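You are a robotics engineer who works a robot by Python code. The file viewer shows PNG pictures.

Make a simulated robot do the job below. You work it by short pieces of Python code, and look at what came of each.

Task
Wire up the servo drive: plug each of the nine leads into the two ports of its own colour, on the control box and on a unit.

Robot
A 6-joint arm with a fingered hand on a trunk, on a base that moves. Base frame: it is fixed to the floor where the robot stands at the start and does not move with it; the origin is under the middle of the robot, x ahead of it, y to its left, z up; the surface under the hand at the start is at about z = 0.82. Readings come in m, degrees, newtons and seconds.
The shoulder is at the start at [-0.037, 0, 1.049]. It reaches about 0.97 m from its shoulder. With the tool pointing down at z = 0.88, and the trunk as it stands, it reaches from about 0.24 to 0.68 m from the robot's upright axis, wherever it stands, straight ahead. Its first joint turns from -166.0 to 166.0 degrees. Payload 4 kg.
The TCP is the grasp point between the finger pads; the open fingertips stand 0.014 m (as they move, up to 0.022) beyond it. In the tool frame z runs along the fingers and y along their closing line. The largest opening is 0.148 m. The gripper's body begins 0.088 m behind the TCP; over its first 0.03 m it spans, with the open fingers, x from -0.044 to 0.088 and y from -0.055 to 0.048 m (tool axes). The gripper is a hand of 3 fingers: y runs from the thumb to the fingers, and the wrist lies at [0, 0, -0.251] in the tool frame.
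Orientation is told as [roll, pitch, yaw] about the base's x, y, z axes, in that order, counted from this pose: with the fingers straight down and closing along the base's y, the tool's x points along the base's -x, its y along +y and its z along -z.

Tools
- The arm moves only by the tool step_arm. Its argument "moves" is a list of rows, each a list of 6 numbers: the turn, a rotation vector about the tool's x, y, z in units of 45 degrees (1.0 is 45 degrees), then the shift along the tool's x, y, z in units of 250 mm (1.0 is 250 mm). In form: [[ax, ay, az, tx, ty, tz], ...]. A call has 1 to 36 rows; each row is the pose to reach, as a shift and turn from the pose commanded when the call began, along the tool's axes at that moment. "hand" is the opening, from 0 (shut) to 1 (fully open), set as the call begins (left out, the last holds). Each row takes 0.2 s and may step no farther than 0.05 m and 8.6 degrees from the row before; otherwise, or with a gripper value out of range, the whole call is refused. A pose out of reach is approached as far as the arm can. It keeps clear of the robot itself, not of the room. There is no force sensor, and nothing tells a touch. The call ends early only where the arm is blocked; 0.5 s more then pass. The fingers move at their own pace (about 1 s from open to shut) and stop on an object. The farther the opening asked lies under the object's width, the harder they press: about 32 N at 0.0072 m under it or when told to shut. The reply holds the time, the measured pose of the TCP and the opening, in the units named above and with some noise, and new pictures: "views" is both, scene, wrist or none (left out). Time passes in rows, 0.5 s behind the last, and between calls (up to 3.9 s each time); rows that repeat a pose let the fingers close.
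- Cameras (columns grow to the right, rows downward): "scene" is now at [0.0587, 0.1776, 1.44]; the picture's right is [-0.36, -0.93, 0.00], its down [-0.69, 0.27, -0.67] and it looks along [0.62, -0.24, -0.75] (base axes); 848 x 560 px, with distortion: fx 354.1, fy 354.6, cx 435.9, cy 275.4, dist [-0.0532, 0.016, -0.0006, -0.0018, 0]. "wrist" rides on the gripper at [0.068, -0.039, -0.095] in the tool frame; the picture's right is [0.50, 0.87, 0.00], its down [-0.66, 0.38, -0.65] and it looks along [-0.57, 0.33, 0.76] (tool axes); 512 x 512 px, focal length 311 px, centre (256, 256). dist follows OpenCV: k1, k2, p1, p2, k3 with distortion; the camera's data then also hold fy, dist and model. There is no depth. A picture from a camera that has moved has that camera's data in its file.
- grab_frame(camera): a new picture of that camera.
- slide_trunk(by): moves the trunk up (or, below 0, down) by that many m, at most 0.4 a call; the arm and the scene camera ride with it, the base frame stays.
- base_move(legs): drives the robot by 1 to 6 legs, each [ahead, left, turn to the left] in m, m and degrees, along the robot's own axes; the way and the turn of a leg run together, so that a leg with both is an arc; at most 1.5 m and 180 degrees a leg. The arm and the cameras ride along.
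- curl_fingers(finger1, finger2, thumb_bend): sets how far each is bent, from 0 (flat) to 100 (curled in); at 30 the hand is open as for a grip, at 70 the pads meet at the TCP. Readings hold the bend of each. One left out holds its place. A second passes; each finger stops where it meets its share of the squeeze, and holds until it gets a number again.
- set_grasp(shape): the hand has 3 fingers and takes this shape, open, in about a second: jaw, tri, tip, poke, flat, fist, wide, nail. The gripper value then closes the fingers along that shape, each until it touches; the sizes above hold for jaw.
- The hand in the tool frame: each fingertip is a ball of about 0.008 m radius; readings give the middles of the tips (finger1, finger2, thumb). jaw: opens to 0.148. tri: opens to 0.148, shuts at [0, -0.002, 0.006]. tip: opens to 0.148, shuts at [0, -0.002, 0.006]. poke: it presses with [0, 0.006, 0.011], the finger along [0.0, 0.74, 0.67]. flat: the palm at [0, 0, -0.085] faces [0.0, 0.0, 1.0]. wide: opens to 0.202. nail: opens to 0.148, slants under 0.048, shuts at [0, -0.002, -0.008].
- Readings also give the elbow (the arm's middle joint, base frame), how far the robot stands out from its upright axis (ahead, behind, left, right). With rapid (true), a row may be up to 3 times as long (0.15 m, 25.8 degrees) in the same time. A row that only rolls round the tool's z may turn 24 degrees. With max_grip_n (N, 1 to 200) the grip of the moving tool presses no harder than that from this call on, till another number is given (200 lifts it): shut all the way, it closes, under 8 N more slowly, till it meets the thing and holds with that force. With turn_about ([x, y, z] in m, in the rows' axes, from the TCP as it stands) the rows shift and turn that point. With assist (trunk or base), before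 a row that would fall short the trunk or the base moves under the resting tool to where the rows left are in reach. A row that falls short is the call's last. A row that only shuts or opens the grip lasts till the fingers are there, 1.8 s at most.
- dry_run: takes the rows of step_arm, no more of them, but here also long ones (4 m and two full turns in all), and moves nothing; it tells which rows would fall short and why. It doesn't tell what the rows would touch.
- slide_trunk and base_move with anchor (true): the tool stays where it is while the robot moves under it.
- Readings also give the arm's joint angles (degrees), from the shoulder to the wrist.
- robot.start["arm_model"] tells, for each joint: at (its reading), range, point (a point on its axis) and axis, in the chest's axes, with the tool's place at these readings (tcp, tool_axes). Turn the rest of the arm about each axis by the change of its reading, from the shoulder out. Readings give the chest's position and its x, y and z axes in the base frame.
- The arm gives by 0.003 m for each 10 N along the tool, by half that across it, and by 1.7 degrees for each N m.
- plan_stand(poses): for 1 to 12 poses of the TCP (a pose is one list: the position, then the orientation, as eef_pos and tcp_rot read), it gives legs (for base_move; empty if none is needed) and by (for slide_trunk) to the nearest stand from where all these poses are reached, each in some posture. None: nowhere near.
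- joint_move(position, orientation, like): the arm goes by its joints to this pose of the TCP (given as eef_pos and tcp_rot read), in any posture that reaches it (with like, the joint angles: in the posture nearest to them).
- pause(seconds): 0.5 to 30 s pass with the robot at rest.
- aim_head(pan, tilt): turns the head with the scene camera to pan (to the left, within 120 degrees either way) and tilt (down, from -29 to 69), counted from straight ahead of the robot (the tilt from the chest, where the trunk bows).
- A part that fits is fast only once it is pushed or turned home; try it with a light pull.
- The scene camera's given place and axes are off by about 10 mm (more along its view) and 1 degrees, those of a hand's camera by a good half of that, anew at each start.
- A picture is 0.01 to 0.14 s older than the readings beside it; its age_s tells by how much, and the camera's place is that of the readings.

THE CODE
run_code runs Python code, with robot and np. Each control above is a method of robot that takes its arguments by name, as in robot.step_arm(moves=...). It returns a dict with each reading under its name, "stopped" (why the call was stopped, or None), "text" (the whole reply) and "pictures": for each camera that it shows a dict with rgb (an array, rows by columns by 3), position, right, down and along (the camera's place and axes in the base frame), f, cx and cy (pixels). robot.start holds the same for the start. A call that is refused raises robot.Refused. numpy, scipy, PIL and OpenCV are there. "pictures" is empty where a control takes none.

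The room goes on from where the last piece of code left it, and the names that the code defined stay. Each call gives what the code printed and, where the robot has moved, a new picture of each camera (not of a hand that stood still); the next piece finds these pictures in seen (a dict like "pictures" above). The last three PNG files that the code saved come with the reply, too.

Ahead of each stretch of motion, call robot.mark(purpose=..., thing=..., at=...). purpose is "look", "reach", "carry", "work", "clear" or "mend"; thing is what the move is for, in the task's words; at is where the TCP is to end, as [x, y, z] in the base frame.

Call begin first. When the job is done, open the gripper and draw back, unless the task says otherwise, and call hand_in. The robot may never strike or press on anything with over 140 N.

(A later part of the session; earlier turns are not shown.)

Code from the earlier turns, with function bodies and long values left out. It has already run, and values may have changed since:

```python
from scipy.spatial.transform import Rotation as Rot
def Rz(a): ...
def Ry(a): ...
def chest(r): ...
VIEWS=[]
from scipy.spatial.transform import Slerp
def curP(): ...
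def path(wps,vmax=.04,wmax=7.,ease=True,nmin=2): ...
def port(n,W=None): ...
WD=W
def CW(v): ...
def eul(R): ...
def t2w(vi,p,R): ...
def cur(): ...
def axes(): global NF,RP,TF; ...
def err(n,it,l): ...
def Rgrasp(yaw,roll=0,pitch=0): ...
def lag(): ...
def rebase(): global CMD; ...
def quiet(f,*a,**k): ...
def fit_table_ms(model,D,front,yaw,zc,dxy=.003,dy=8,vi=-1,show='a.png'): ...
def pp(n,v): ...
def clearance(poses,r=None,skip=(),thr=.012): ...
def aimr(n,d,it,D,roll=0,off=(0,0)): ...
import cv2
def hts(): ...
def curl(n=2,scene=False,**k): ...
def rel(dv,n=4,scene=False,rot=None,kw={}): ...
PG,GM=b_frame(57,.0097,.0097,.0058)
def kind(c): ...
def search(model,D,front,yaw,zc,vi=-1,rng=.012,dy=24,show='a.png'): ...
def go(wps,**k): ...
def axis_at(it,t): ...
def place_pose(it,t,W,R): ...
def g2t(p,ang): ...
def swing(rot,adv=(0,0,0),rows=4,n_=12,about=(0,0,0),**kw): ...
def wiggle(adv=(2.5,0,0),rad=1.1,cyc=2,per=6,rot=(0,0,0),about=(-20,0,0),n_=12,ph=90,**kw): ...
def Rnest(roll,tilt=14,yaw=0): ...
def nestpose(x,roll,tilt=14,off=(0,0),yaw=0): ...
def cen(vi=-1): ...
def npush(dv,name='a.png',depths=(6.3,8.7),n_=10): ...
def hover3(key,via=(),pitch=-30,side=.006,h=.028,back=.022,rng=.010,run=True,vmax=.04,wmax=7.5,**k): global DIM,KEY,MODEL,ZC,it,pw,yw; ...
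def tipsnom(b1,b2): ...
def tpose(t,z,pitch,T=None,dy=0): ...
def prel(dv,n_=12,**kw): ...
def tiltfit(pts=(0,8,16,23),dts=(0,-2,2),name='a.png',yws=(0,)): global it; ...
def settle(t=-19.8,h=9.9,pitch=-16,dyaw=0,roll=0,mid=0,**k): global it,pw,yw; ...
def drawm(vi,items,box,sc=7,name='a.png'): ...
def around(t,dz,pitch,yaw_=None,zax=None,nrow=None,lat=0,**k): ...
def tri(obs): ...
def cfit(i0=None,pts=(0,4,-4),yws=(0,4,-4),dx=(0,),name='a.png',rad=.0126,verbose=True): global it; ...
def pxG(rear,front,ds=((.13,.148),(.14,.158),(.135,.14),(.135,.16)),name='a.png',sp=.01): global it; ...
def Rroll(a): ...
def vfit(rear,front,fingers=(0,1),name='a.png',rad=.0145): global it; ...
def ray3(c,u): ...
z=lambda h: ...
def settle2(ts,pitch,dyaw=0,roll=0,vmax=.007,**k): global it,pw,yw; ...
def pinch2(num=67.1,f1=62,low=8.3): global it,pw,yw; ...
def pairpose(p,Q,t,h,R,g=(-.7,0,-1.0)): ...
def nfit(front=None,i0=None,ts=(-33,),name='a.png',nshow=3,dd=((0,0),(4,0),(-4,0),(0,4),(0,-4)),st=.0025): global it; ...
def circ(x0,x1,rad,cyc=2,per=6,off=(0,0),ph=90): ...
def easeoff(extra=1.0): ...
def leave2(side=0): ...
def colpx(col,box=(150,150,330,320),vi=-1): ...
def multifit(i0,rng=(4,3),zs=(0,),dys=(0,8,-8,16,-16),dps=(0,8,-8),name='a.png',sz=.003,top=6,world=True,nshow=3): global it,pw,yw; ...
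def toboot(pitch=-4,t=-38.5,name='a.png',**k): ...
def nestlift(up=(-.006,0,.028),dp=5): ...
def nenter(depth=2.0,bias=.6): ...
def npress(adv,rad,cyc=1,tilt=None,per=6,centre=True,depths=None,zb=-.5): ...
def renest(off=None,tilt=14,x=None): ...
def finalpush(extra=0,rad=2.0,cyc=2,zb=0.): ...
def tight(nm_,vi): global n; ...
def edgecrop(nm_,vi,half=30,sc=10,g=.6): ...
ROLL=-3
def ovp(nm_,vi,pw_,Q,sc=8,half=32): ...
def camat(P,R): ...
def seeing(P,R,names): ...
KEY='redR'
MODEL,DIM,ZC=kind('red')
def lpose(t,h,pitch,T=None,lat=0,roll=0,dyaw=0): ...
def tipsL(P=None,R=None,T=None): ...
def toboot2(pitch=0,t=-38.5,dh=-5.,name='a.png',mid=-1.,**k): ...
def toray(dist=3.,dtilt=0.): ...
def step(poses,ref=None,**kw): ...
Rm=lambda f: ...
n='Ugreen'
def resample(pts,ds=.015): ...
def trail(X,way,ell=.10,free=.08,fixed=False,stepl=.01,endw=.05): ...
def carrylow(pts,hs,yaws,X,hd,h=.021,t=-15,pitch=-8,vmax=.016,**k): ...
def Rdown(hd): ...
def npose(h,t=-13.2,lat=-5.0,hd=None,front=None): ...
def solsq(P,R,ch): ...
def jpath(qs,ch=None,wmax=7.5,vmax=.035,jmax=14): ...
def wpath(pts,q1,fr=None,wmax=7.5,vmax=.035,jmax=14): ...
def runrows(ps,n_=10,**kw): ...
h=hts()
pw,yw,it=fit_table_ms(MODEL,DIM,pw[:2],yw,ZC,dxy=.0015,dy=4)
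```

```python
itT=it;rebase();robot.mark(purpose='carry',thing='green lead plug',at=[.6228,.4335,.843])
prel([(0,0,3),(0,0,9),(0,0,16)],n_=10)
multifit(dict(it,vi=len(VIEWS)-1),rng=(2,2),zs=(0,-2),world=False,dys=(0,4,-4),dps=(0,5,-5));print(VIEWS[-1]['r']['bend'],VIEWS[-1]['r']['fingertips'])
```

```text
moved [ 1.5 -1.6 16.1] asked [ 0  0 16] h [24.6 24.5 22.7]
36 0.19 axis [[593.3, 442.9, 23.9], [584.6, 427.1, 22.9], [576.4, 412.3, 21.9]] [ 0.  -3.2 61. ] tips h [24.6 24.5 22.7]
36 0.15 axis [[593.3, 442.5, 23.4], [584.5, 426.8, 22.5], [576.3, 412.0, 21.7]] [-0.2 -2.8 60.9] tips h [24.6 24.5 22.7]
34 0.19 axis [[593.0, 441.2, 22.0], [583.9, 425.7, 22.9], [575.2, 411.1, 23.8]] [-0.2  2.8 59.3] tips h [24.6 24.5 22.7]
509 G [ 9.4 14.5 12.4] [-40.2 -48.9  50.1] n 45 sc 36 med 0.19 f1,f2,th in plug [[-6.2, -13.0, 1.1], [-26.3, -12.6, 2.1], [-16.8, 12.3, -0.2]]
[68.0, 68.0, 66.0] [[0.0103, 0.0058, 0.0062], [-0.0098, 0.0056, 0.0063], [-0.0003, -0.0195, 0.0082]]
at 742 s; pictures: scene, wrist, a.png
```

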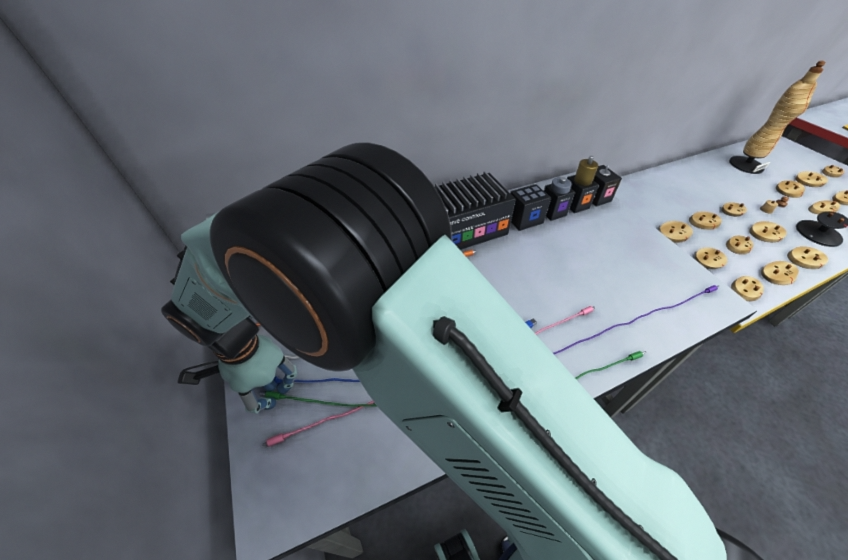

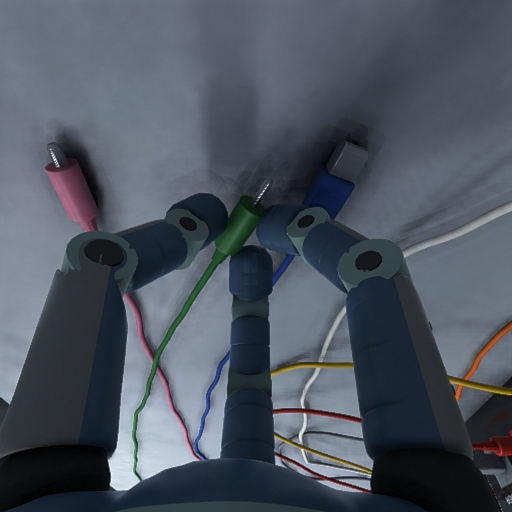

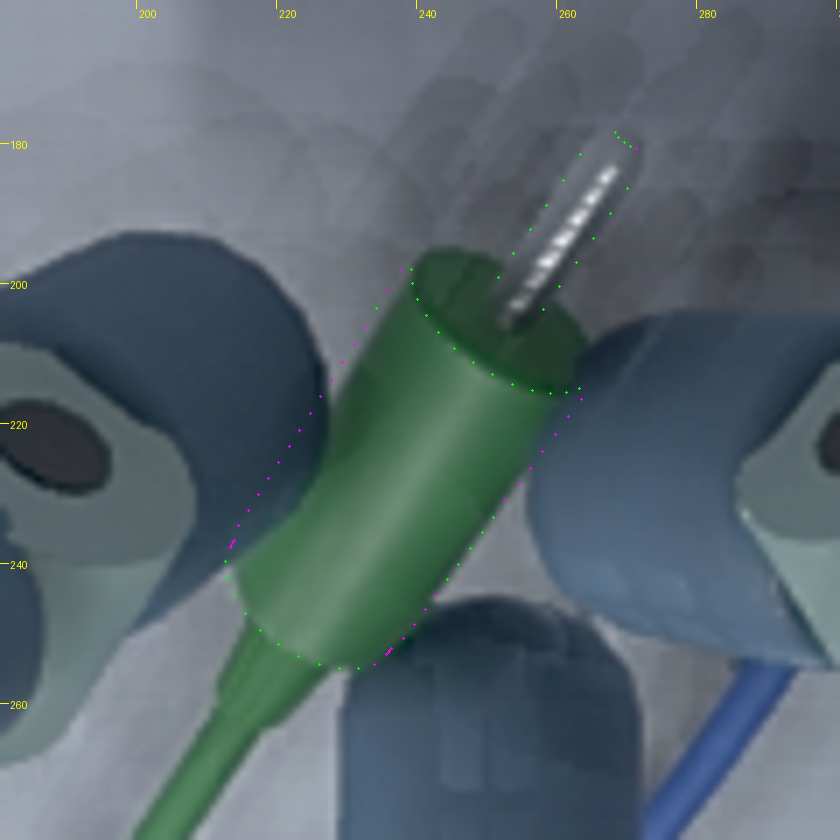

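```python
itT=it
def fitblue(guess,hd,vi=-1,rng=.005,show='c.png'):
    M,D,zc=kind('blue');return search(M,D,guess,hd,zc,vi=vi,rng=rng,dy=8,show=show)
pB,yB,iB=fitblue((.628,.450),70.7)
def vpose(t,X,h,hd):
    """held plug's point t at X, axis h over the table, the hand straight down with heading hd"""
    return place_pose(itT,t,np.r_[X[:2],WD['zt']+h/1000],Rdown(hd))
X=pB-Rz(yB)[:,0]*.0145;rebase();P0,R0=curP()
W=[vpose(-15,X+Rz(62)[:,0]*.004,24,61),vpose(-15,X,21,61),vpose(-15,X,18.3,61)]
runrows(path(W,vmax=.012))
multifit(dict(itT,vi=len(VIEWS)-1),rng=(2,2),zs=(0,-2),world=False,dys=(0,4,-4),dps=(0,5,-5));print(X)
```

```text
found [0.6317 0.4495 0.8266] 70.7 off guess [ 3.7 -0.5] 0.0 scores [47, 47, 47, 45, 48] med 0.3
miss [ 0.8 -0.9  1.6] [-0.2 -0.2  0.2] [-35.9, 44.9, 0.0, 79.1, -7.3, 49.0, 68.9] fingers [67.0, 68.0, 66.0] 0.0145 [[10.3, 8.1, 5.3], [-11.299999999999999, 6.2, 5.8], [-0.3, -19.5, 8.200000000000001]]
42 0.19 axis [[636.6, 447.8, 23.6], [627.1, 432.6, 22.4], [618.2, 418.1, 21.3]] [-0.1 -3.8 58.1] tips h [22.5 22.  19.5]
41 0.16 axis [[636.4, 445.4, 20.2], [626.4, 430.4, 19.6], [616.9, 416.3, 19.0]] [-0.  -2.  56.1] tips h [22.5 22.  19.5]
36 0.16 axis [[636.8, 446.6, 21.1], [627.8, 431.3, 18.1], [619.2, 416.8, 15.3]] [-0.4 -9.4 59.5] tips h [22.5 22.  19.5]
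510 G [ 7.8 13.3 15.1] [-37.4 -51.5  46.5] n 51 sc 42 med 0.19 f1,f2,th in plug [[-6.2, -14.0, -0.8], [-27.8, -13.2, 0.2], [-18.4, 13.0, -2.9]]
[0.6269 0.4359 0.8266]
at 745 s; pictures: scene, wrist, c.png, a.png
```

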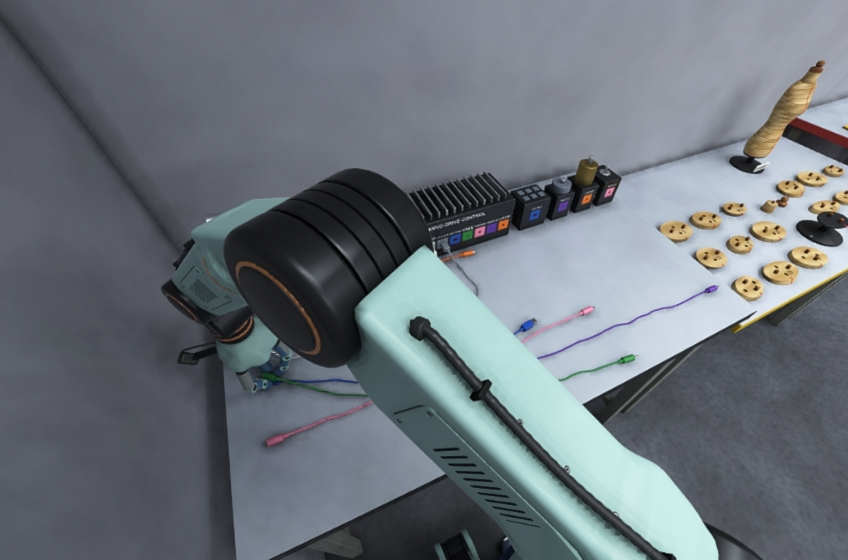

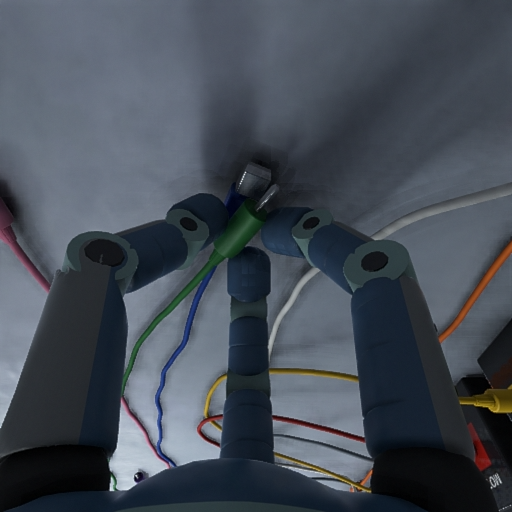

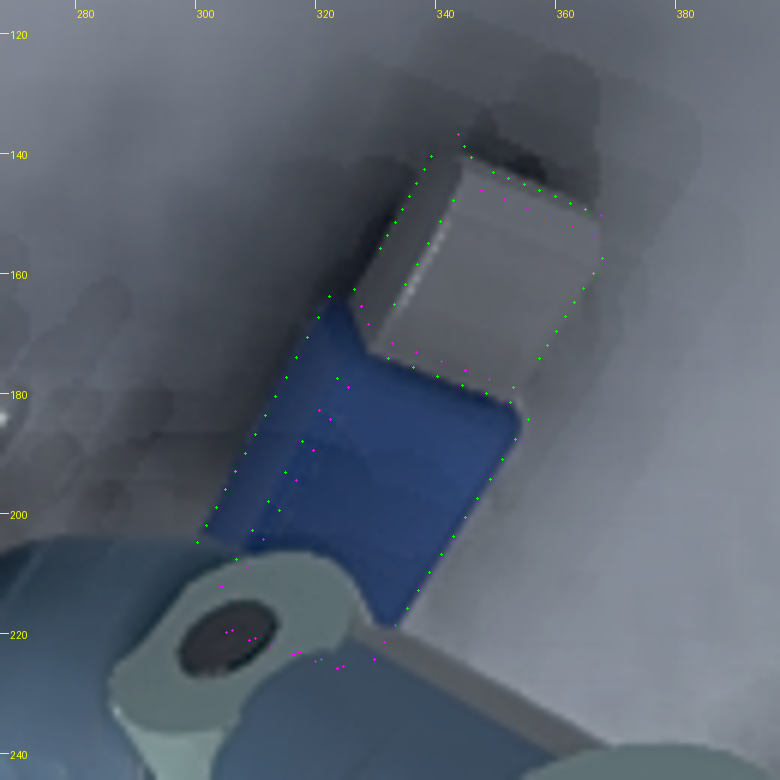

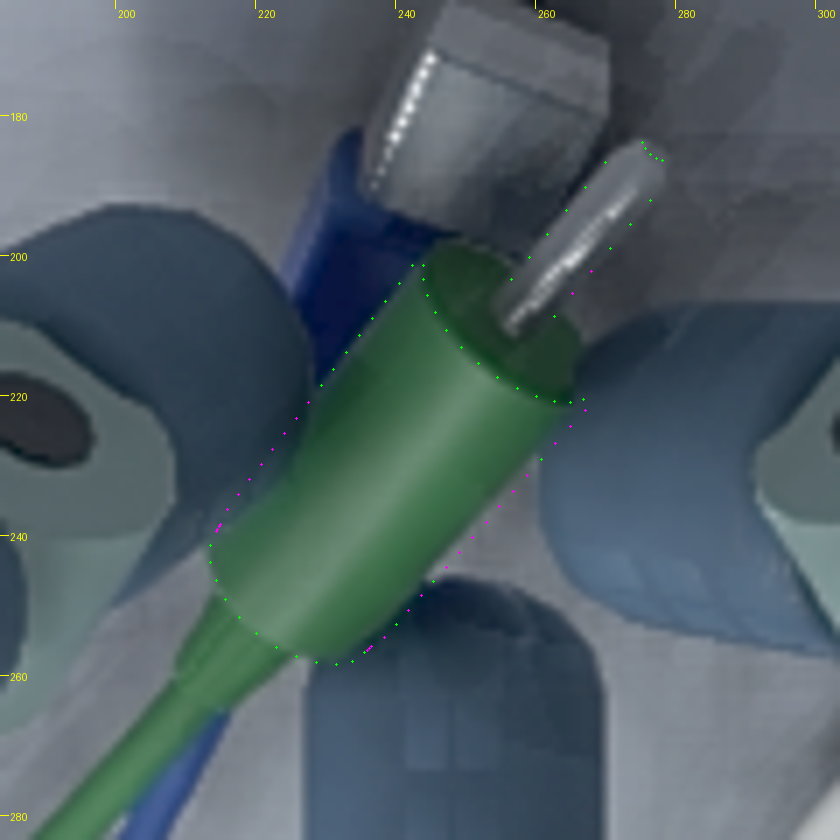

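```python
pB,yB,iB=fitblue(pB[:2],yB,rng=.004)
vi=len(VIEWS)-1;c=CW(VIEWS[vi]);p,Q=t2w(vi,it['p'],it['R']);m=p-Q[:,0]*.014;u=m-c['position'];m=m+u*((.821+.0198-m[2])/u[2])
d=Rz(yB).T@(m-pB)*1000;print('green middle in the blue frame',d.round(1))
yw=yB;rebase();mv=np.array([np.clip(-13.5-d[0],-4,4),np.clip(-d[1],-4,4),0])
prel([tuple(mv),tuple(mv+[0,0,-1.5]),tuple(mv+[0,0,-2.8])],n_=1)
curl(finger1=66,finger2=66,thumb_bend=61.5,n=10)
multifit(dict(it,vi=len(VIEWS)-1),rng=(3,3),zs=(0,-2),world=False,dys=(0,6,-6,12,-12),dps=(0,5,-5))
```

```text
found [0.6327 0.4462 0.8265] 67.0 off guess [ 1.  -3.3] -3.7 scores [41, 41, 39, 41, 39] med 0.26
green middle in the blue frame [-12.8  -1.6  14.3]
moved [-1.1  2.5 -3.9] asked [-0.7  1.6 -2.8] h [17.8 18.1 15.6]
locate 512 {} [0. 0. 0.] [0. 0. 0.] None
bend [66.0, 66.0, 62.0] tips [[11.1, -1.7, 16.9], [-2.3, -14.0, -3.5], [-3.0, 21.7, -6.5]] lag [-1.  -0.1 -1.4]
58 0.22 axis [[631.9, 445.5, 17.9], [622.7, 430.0, 17.7], [614.1, 415.3, 17.5]] [-0.2 -0.6 59.5] tips h [17.7 17.8 16.6]
57 0.21 axis [[631.8, 445.0, 17.4], [622.6, 429.6, 17.3], [614.0, 414.9, 17.2]] [-0.1 -0.3 59.4] tips h [17.7 17.8 16.6]
56 0.22 axis [[631.9, 445.4, 17.8], [622.8, 429.9, 17.5], [614.2, 415.2, 17.2]] [-0.1 -1.  59.6] tips h [17.7 17.8 16.6]
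512 G [ 7.5 12.5 12. ] [-36.4 -48.2  45.1] n 75 sc 58 med 0.22 f1,f2,th in plug [[-1.3, -15.4, -0.3], [-28.7, -14.7, 0.1], [-14.4, 18.1, -1.1]]
at 747 s; pictures: scene, wrist, c.png, a.png
```

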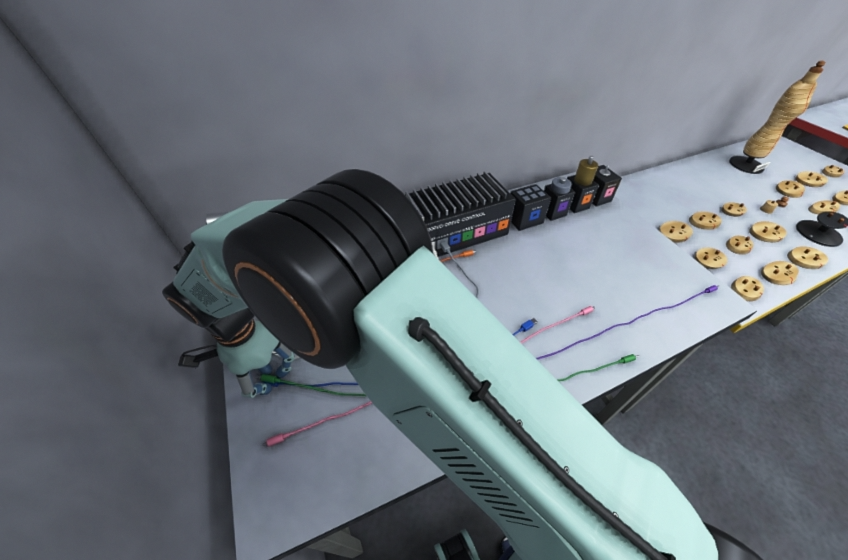

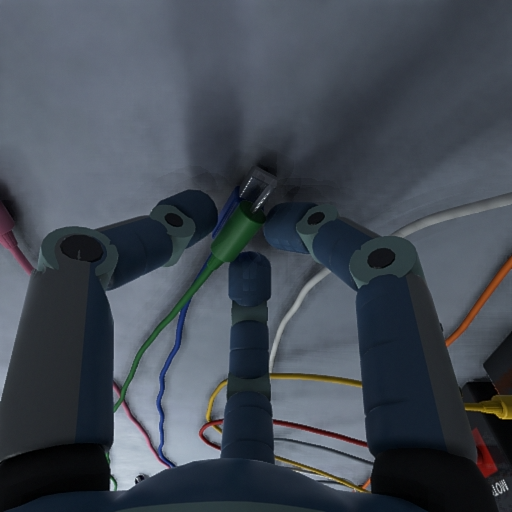

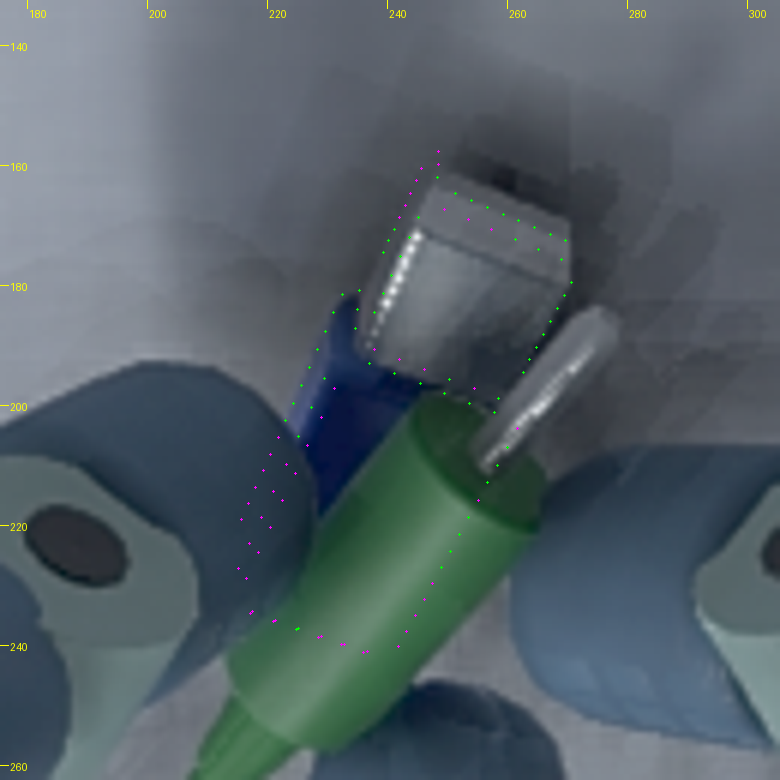

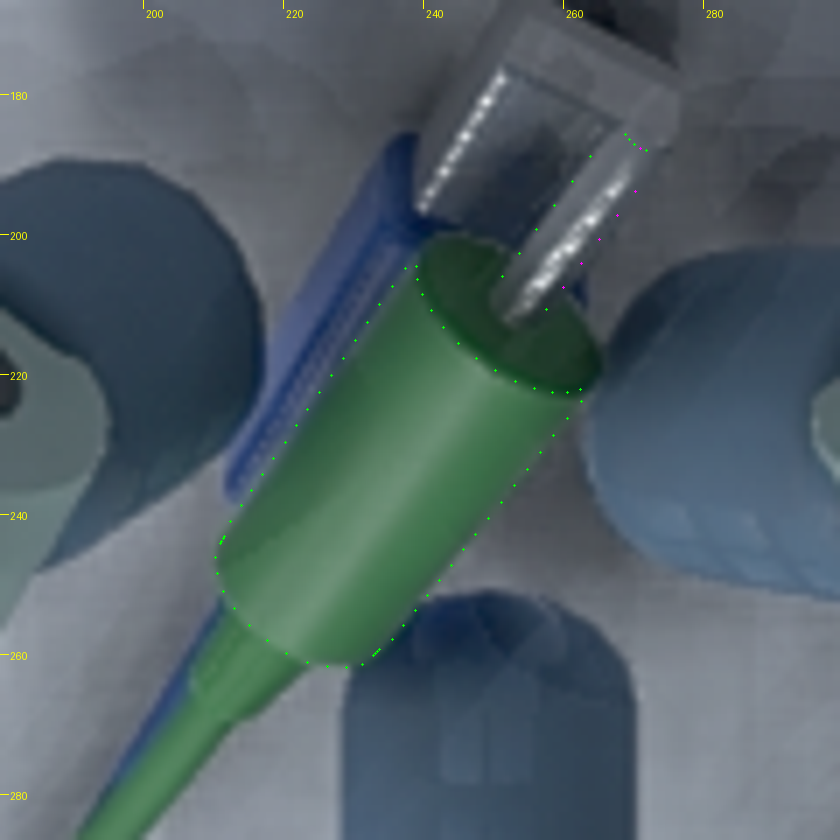

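```python
def tonest(pitch=4,t=-42,dh=9,hup=16,bends=(64.5,67,67),back=None):
    """from the straight-down release to just over the boot"""
    p,Q=t2w(it['vi'],it['p'],it['R']);y=eul(Q)[2];R1=Rgrasp(y,0,pitch);hb=((p+Q[:,0]*t/1000)[2]-WD['zt'])*1000
    P1=pairpose(p,Q,t,hb+dh,R1,g=(-.8,0,-1.5))[0];P0=curP()[0];S=[q for q in solsq(P1,R1,chest(VIEWS[-1]['r'])) if q[4]<0];assert S,'no posture'
    robot.mark(purpose='reach',thing=KEY[:-1]+' lead plug',at=[float(x) for x in P1-[0,0,(dh+5)/1000]])
    ps,Qs=wpath([P0+[0,0,hup/1000],(P0+P1)/2+[0,0,(hup+8)/1000],P1+[0,0,.006],P1],S[0],fr=[.03,.5,.97,1]);o=clearance(ps)
    assert all(v[0]>-.001 for v in o.values());runrows(ps,n_=1,max_grip_n=40)
    curl(finger1=bends[0],finger2=bends[1],thumb_bend=bends[2],n=10)
    multifit(it,rng=(5,5),zs=(0,),dys=(0,4,-4),dps=(0,3,-3),sz=.001)
tonest()
```

```text
12 rows; q min [-37.  30.  81. -41. -54.  62.] max [-20.  44. 125.  -8.  47.  69.]
clearance mm: {}
miss [ 0.2 -0.8  1.3] [ 0.2  0.1 -0.1] [-20.4, 40.5, 0.0, 124.6, -41.0, -54.2, 62.4] fingers [66.0, 66.0, 62.0] 0.0203 [[12.7, 8.200000000000001, 6.0], [-14.8, 7.6, 5.8], [-0.1, -24.0, 6.3]]
locate 514 {} [0. 0. 0.] [0. 0. 0.] None
bend [64.0, 67.0, 68.0] tips [[12.6, -0.3, 19.7], [-1.0, -12.4, -1.7], [-0.5, 11.5, -0.7]] lag [ 0.2 -0.9  1. ]
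64 0.12 axis [[633.3, 445.3, 19.1], [623.8, 430.1, 19.1], [614.8, 415.7, 19.0]] [-0.1 -0.2 58. ] tips h [49.6 27.2 28.3]
64 0.12 axis [[633.3, 445.4, 19.1], [623.8, 430.1, 19.1], [614.8, 415.7, 19.0]] [-0.2 -0.2 58.1] tips h [49.6 27.2 28.3]
64 0.12 axis [[633.3, 445.4, 19.1], [623.8, 430.1, 19.1], [614.8, 415.7, 19.0]] [-0.2 -0.2 58.1] tips h [49.6 27.2 28.3]
514 G [ 41.8  -0.6 -12.9] [-0.4  3.9 -1.3] n 71 sc 64 med 0.12 f1,f2,th in plug [[-31.3, -0.6, 30.5], [-43.2, -12.8, 8.2], [-43.3, 11.1, 9.4]]
at 750 s; pictures: scene, wrist, a.png
```

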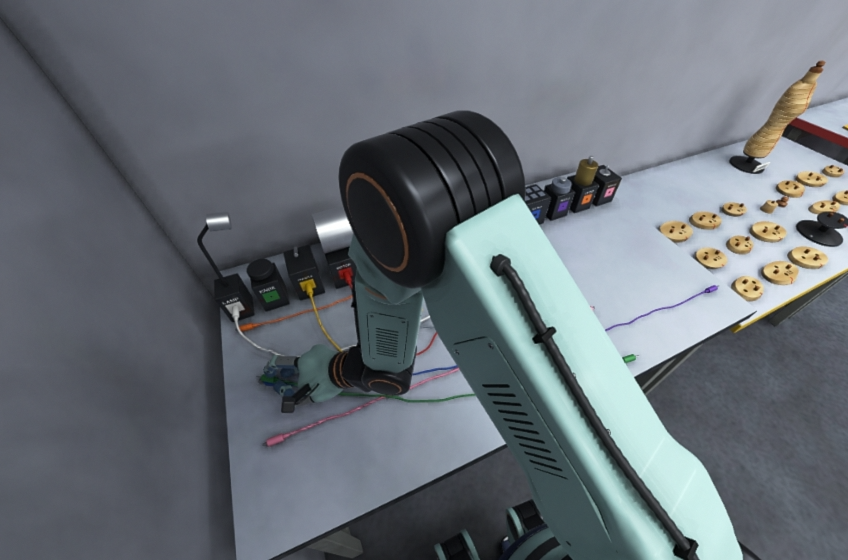

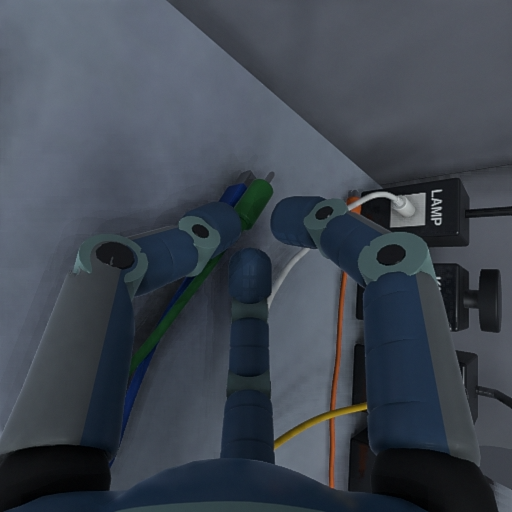

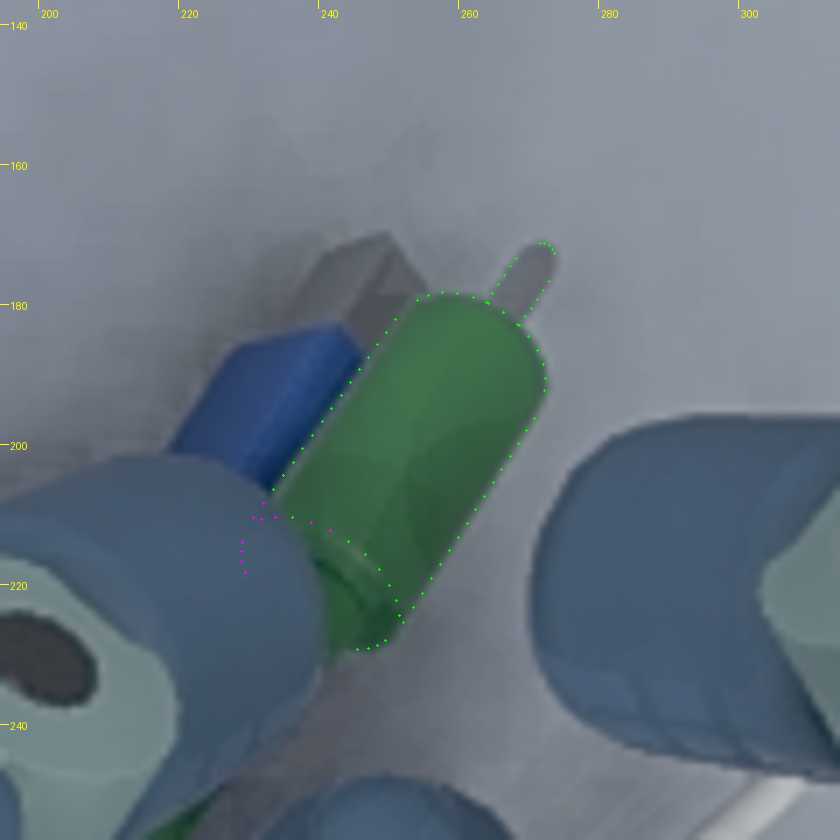

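```python
def downto(t=-40.3,dh=-5.2,hb=None):
    """pair to t along the plug and dh under its axis; hb: known height of the plug's middle"""
    global yw
    vi=len(VIEWS)-1;p,Q=t2w(vi,it['p'],it['R'])
    if hb is not None:
        c=CW(VIEWS[vi]);m=p-Q[:,0]*.015;u=m-c['position'];p=p+u*((WD['zt']+hb/1000-m[2])/u[2])*.6
    tp,tR=cur();m=tp+tR@np.array(VIEWS[-1]['r']['fingertips'])[1:].mean(0);g=p+Q[:,0]*t/1000+Q[:,2]*dh/1000;g[2]=max(g[2],WD['zt']+.0086)
    yw=eul(Q)[2];d=Rz(yw).T@(g-m)*1000;rebase();N=max(2,int(abs(d[2])/4)+1)
    prel([tuple(d*[min(1,(k+1)/N*1.6),min(1,(k+1)/N*1.6),np.sin(np.pi/2*(k+1)/N)**1.3]) for k in range(N)],n_=10)
    multifit(it,rng=(2,2),dys=(0,4,-4),dps=(0,4,-4),nshow=2,sz=.0015)
downto(hb=17.6)
```

```text
moved [  3.9   2.1 -17.3] asked [  3.8   0.3 -14.8] h [32.3  9.9 11.1]
49 0.13 axis [[629.9, 445.0, 20.1], [620.6, 429.7, 20.0], [611.7, 415.2, 20.0]] [-0.  -0.3 58.6] tips h [32.3  9.9 11.1]
49 0.13 axis [[630.0, 445.1, 20.1], [620.6, 429.7, 20.0], [611.7, 415.2, 19.9]] [-0.1 -0.3 58.6] tips h [32.3  9.9 11.1]
515 G [37.1  0.1  5.7] [-0.3  3.8 -0.7] n 54 sc 49 med 0.13 f1,f2,th in plug [[-25.4, -0.8, 12.3], [-37.4, -13.0, -10.0], [-37.3, 10.9, -8.9]]
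at 751 s; pictures: scene, wrist, a.png
```

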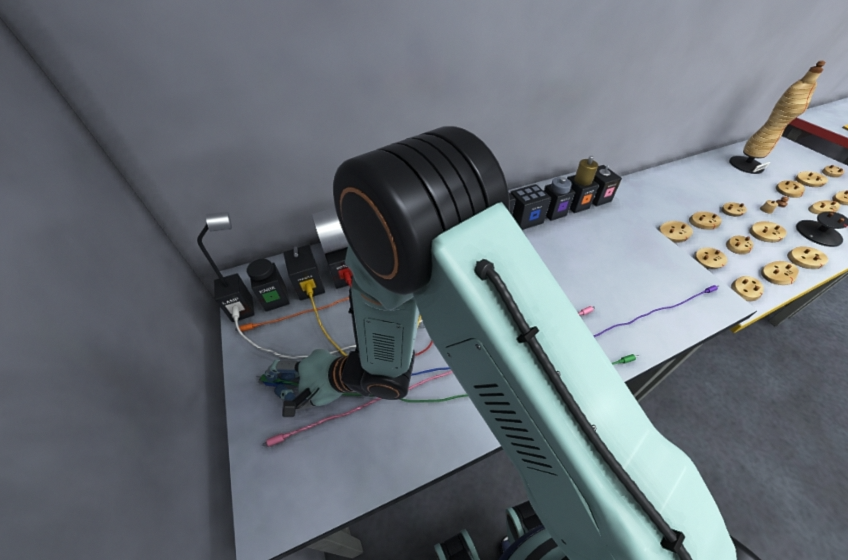

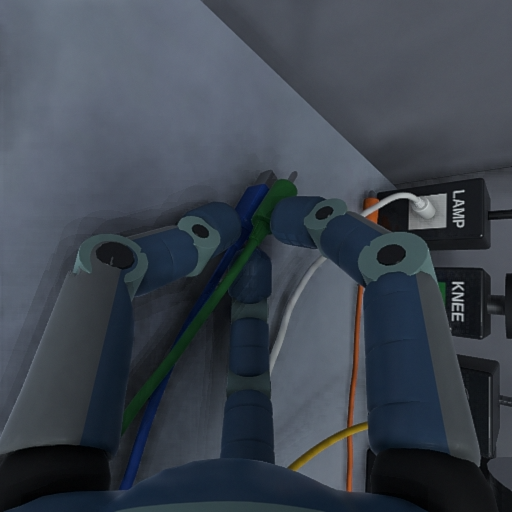

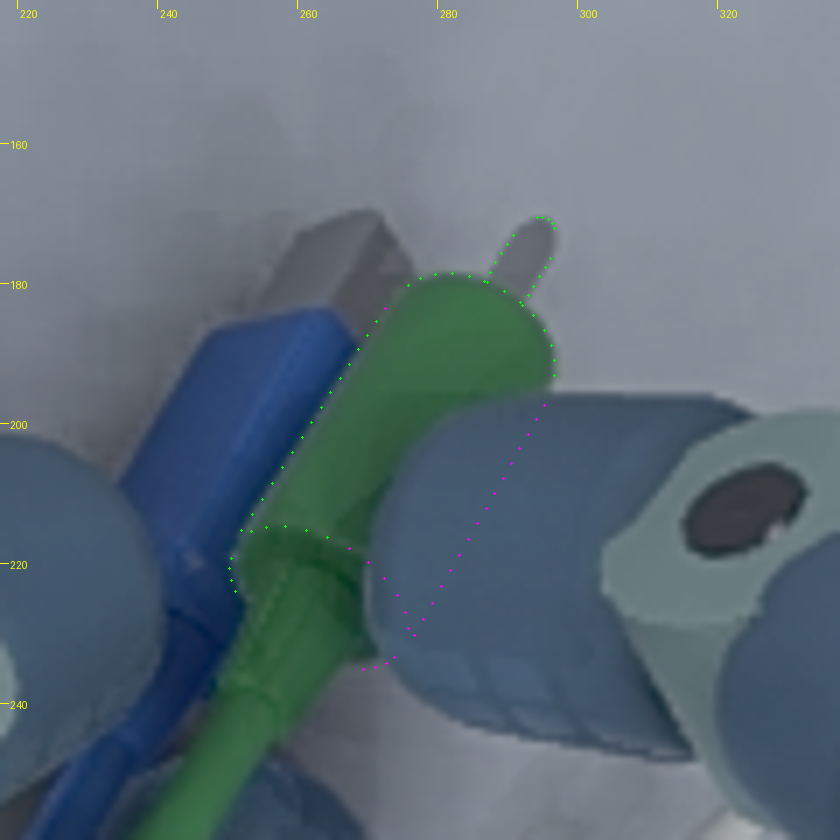

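```python
rebase();prel([(-.6,0,1.2),(-1.2,0,2.4)],n_=1)
def frontpx(col):
    """centre of the body's far end in the wrist picture, for the plug held by its boot"""
    im=cv2.GaussianBlur(VIEWS[-1]['w']['rgb'].astype('f4'),(0,0),.7)[160:212,225:305];r,g,b=im[...,0],im[...,1],im[...,2]
    m={'green':(g>r*1.35)&(g>b*1.25),'red':(r>g*1.6)&(r>b*1.6),'orange':(r>b*1.8)&(g>b*1.1),'pink':(r>g*1.22)&(r>b*1.03),'purple':(b>g*1.6)&(r>g*1.15)}[col]
    k,lab,st,ce=cv2.connectedComponentsWithStats(m.astype('u1'));j=1+np.argmax(st[1:,4]);ys,xs=np.nonzero(lab==j);y0=ys.min();x=xs[(ys>=y0+8)&(ys<=y0+12)].mean()
    return (x+225+.5,y0+160+10.)
nestlift(up=(-.003,0,.026),dp=5)
fp=frontpx('green');print(fp);nfit(fp,ts=(-31,-33,-35,-37,-39),name='c.png')
```

```text
moved [-1.8  1.3  3.5] asked [-1.2  0.   2.4] h [35.9 13.5 14.6]
locate 517 {} [0. 0. 0.] [0. 0. 0.] None
bend [68.0, 69.0, 70.0] tips [[9.9, -0.2, 11.1], [1.2, -7.9, -0.3], [1.5, 8.9, -0.6]] lag [-0.2 -0.   2.5]
clearance mm: {'table': (9.2, 'thdip', 0)}
5 rows; q min [-20.  41. 124. -41. -61.  61.] max [-19.  42. 126. -41. -55.  62.] err 0.0
locate 518 {} [0. 0. 0.] [0. 0. 0.] None
miss mm [ 1.   0.6 -1.9] deg [-0.1  0.2 -0.1] lag [ 1.   0.6 -1.9] bend [70.0, 69.0, 70.0] tips [[7.5, 0.1, 10.9], [1.2, -7.9, -0.3], [0.8, 7.1, -0.5]]
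(np.float64(261.6946902654867), np.float64(192.0))
518 G [ 38.7  -0.3 -10.9] [ 1.  21.7  0.6] n 56 sc 49 med 0.14 f1,f2,th in plug [[-37.1, 0.9, 8.7], [-38.9, -7.2, -4.0], [-39.0, 7.8, -4.5]]
518 G [ 38.6  -0.2 -10.8] [ 0.4 21.7  0.7] n 56 sc 49 med 0.14 f1,f2,th in plug [[-36.9, 0.7, 8.6], [-38.7, -7.3, -4.1], [-38.8, 7.7, -4.5]]
518 G [ 38.5  -0.1 -10.6] [-0.3 21.7  0.7] n 56 sc 49 med 0.14 f1,f2,th in plug [[-36.7, 0.5, 8.5], [-38.5, -7.3, -4.3], [-38.7, 7.7, -4.5]]
tip vs Ugreen (in, left, up) mm [-164.64   56.84  -11.7 ] angles [ 1.2 12.4 57.4]
at 755 s; pictures: scene, wrist, b.png, a.png, c.png
```

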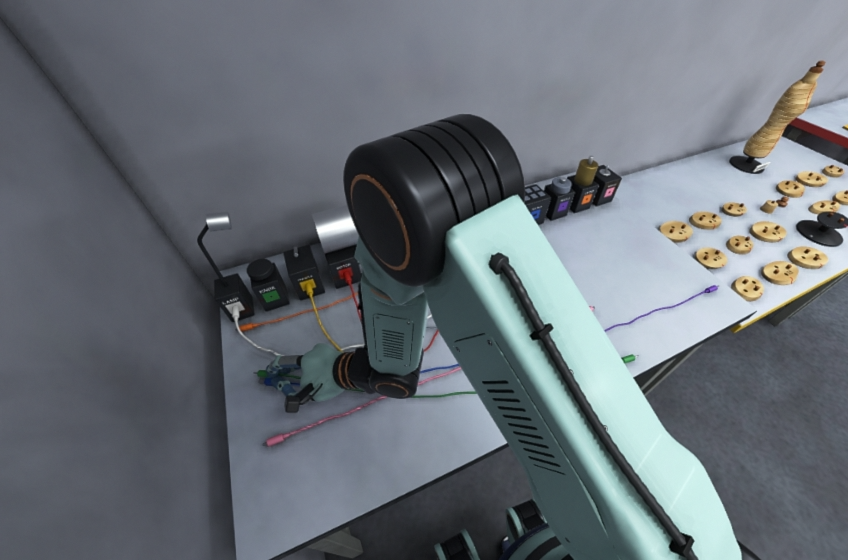

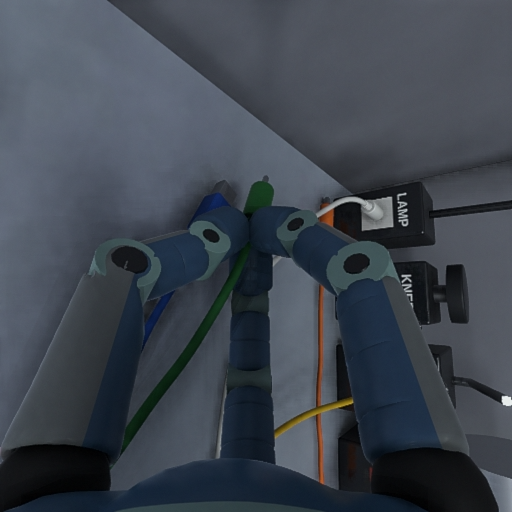

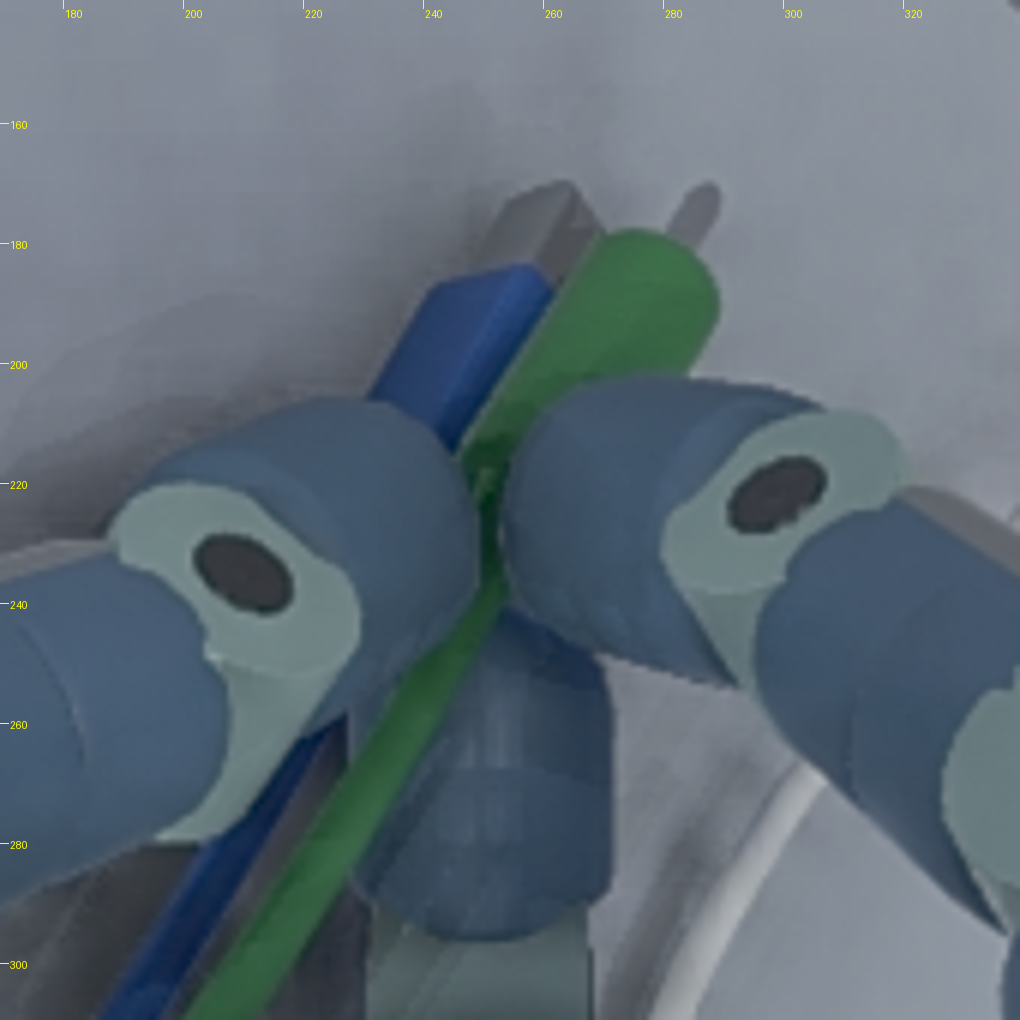

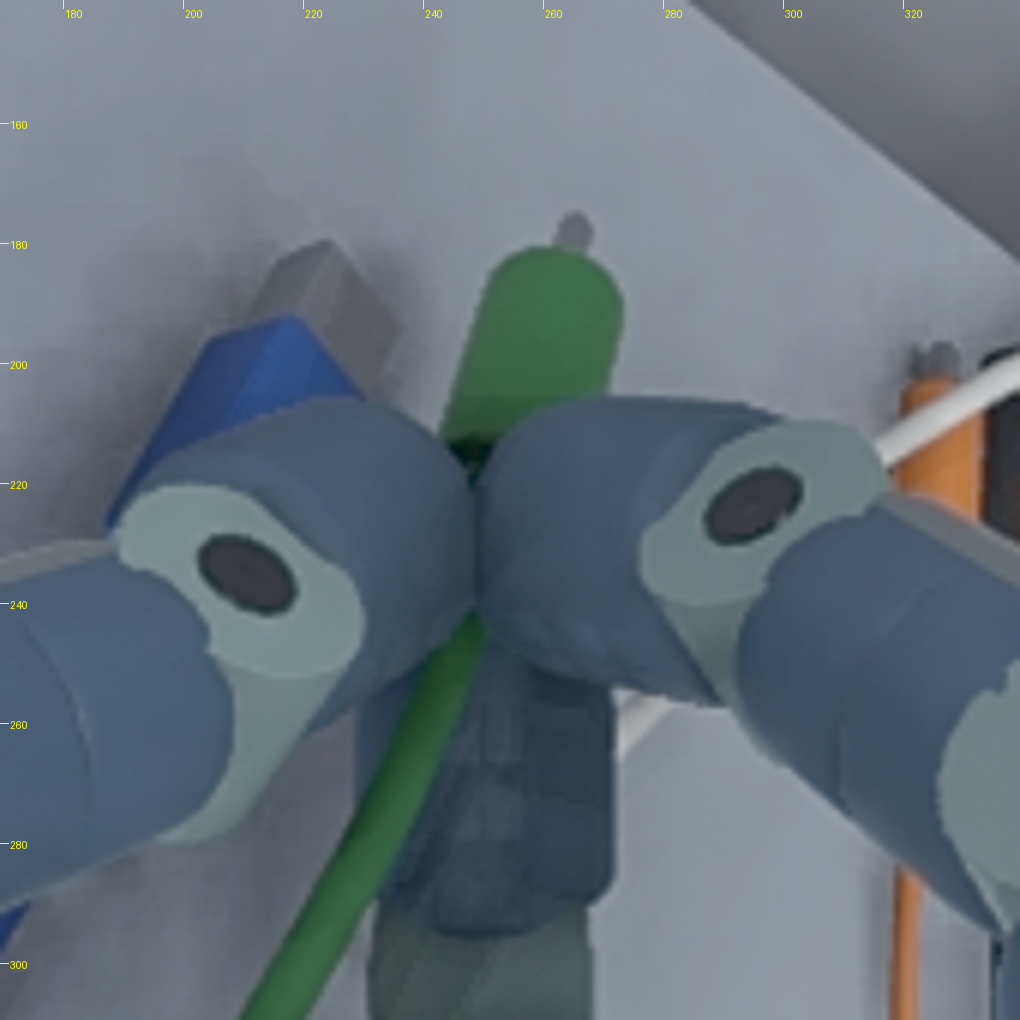

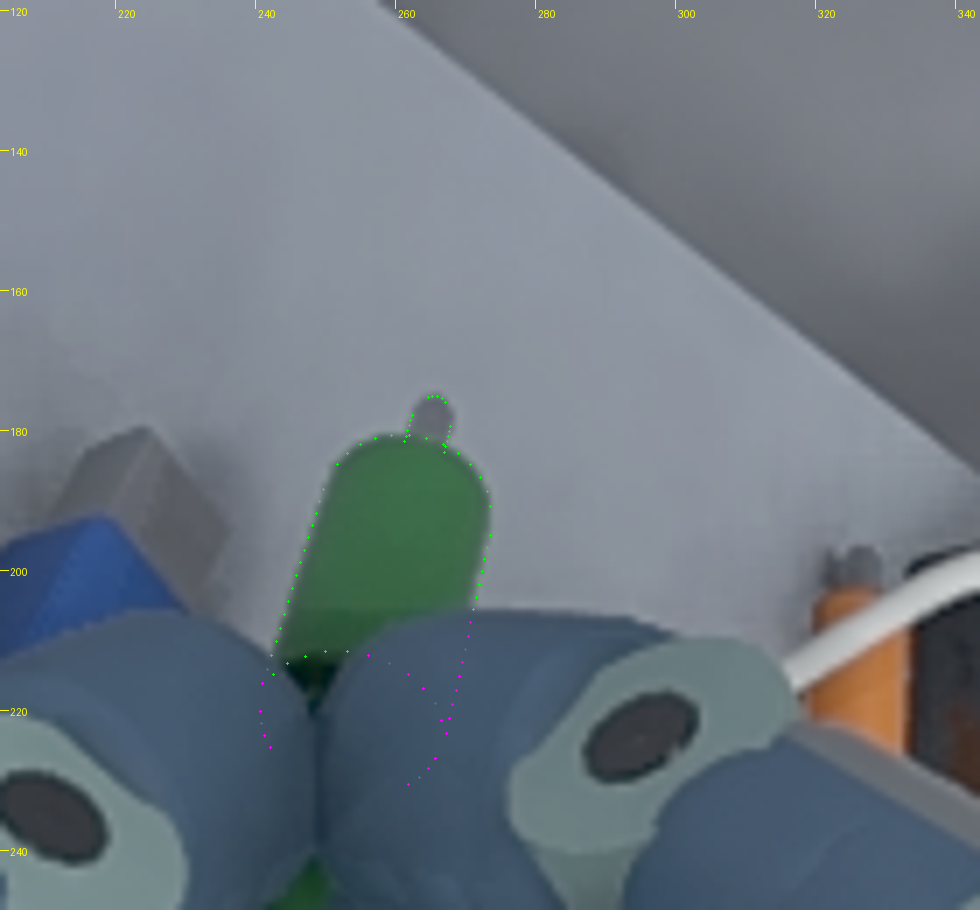

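```python
def drooped(i,deg=2.5):
    m=axis_at(i,-38);R=GM.T@Ry(deg)@GM@i['R'];return dict(i,p=m+R[:,0]*.038,R=R)
def toport(via,d=.006,vmax=.02,run=True,**k):
    """via: (xyz, share of the turn)"""
    tgt=aimr(n,d,drooped(it),DIM,roll=ROLL);P0,R0=curP();Rm=lambda f:Slerp([0,1],Rot.from_matrix([R0,tgt[1]]))(f).as_matrix()
    W=[(np.array(p,float),Rm(f)) for p,f in via]+[(tgt[0]+RP@[-.028,0,.010],tgt[1]),(tgt[0]+RP@[-.010,0,.002],tgt[1]),tgt]
    if run: robot.mark(purpose='carry',thing=KEY[:-1]+' lead plug',at=[float(x) for x in tgt[0]])
    rebase();go(W,vmax=vmax,wmax=6,n=10,scene=False,usecmd=False,run=run,**k)
    if run: return nfit(nshow=2,st=.001)
toport([((.655,.415,.885),.5)])
```

```text
clearance mm: {}
14 rows; q min [-42.  41. 102. -39. -76.  44.] max [-20.  57. 128.  41. -61.  60.] err 0.0
locate 519 {'Ugreen': 32, 'Uwhite': 19} [0.79 0.04 0.52] [ 0.02 -0.01  0.02] 0.07
miss mm [-0.1 -0.3  1.3] deg [0.  0.1 0.2] lag [-0.1 -0.3  1.3] bend [70.0, 68.0, 70.0] tips [[7.6, -1.1, 11.3], [1.7, -9.2, -0.2], [1.2, 6.5, 0.6]]
519 G [ 38.4   0.2 -10.7] [ 1.4 22.3  1.8] n 48 sc 42 med 0.19 f1,f2,th in plug [[-36.8, -0.1, 8.6], [-38.1, -8.4, -4.1], [-38.5, 7.4, -3.8]]
519 G [38.7  1.7 -9.4] [ 2.5 20.1  4.6] n 45 sc 36 med 0.13 f1,f2,th in plug [[-36.4, 0.1, 8.7], [-38.6, -8.1, -4.0], [-38.1, 7.6, -3.6]]
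tip vs Ugreen (in, left, up) mm [-6.61  0.77  3.3 ] angles [-2.1 -1.7  1.4]
at 758 s; pictures: scene, wrist, a.png
```

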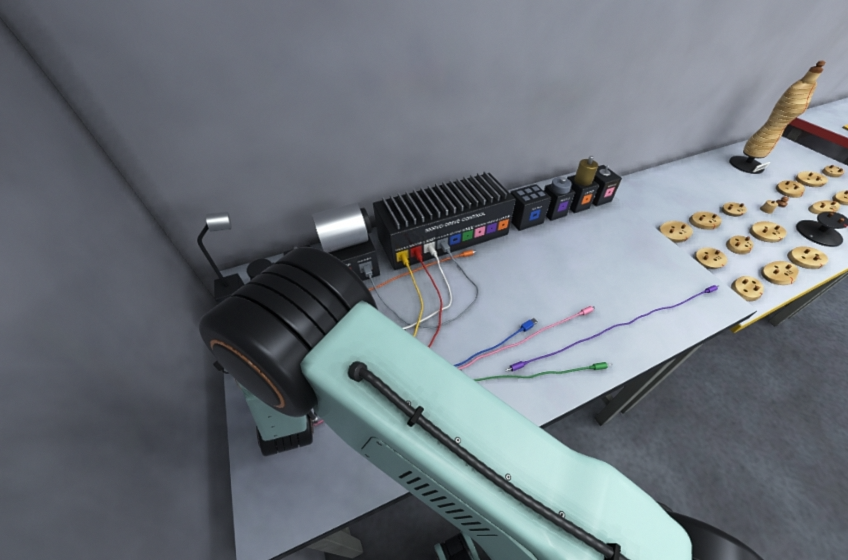

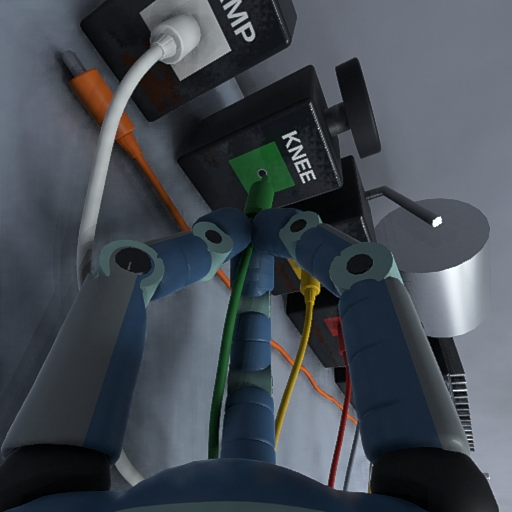

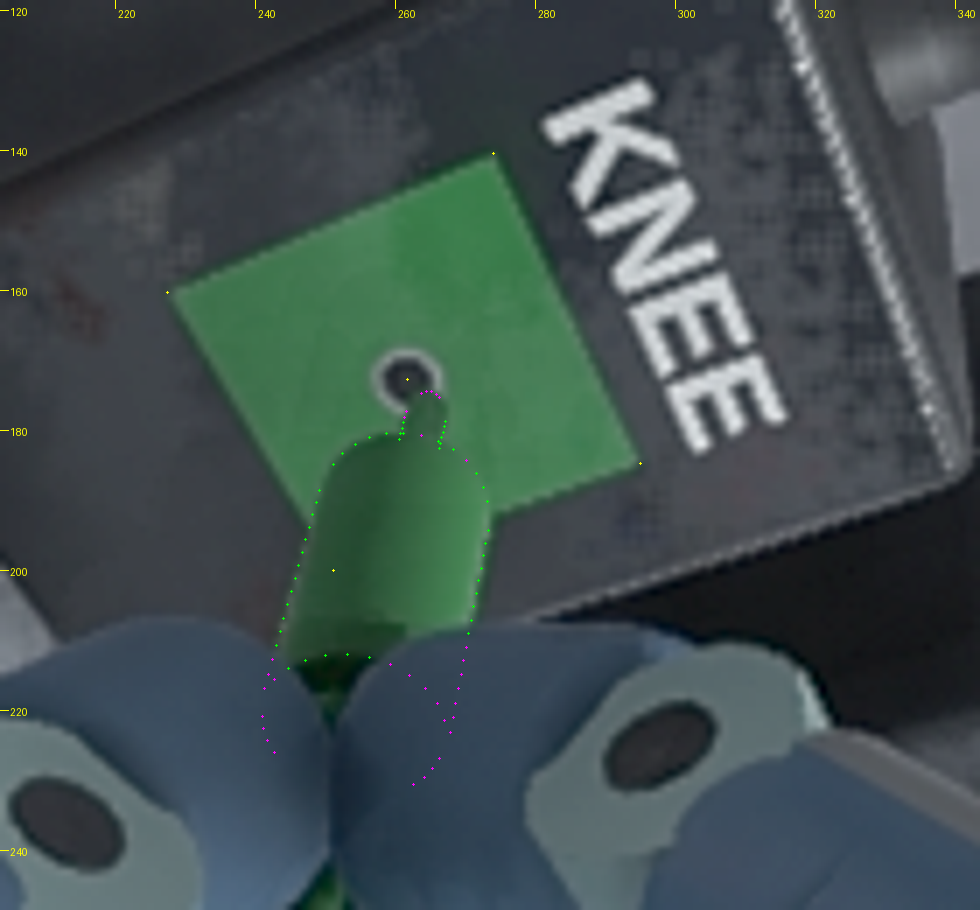

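```python
def rayP():
    u=RP.T@(port(n)-CW(VIEWS[-1])['position']);return u/u[0]
def near(x=-1.8):
    robot.mark(purpose='work',thing=KEY[:-1]+' lead plug into its port',at=[float(v) for v in pp(n,(-34,0,-4))])
    e=quiet(err,n,it,DIM['l']);d=rayP()*x*[1,.6,.6]-e;rebase()
    rel([tuple(d*[.4,.8,.8]),tuple(d)],n=12);e=nfit(nshow=1,st=.001);print('off the ray',(e-rayP()*e[0]).round(2),'ring',cen(),VIEWS[-1]['r']['bend']);return e
e=near()
```

```text
locate 520 {'Ugreen': 32, 'Uwhite': 17} [0.47 0.17 0.2 ] [ 0.01 -0.04  0.04] 0.07
moved [ 5.24 -0.7  -3.17] asked [ 4.81 -0.24 -2.89] lag [ 0.4 -0.5 -0.3] tips [[7.6, -1.1, 11.3], [1.7, -9.2, -0.2], [1.2, 6.5, 0.6]]
520 G [ 38.2   0.3 -10.5] [ 1.4 22.2  1.7] n 46 sc 37 med 0.23 f1,f2,th in plug [[-36.6, -0.3, 8.6], [-37.9, -8.5, -4.1], [-38.3, 7.2, -3.8]]
tip vs Ugreen (in, left, up) mm [-1.59  0.16  0.15] angles [-2.2 -1.8  1.3]
off the ray [ 0.   -0.63 -0.44] ring [-52.5  -1.5  -1.2] [70.0, 68.0, 70.0]
at 759 s; pictures: scene, wrist, a.png
```

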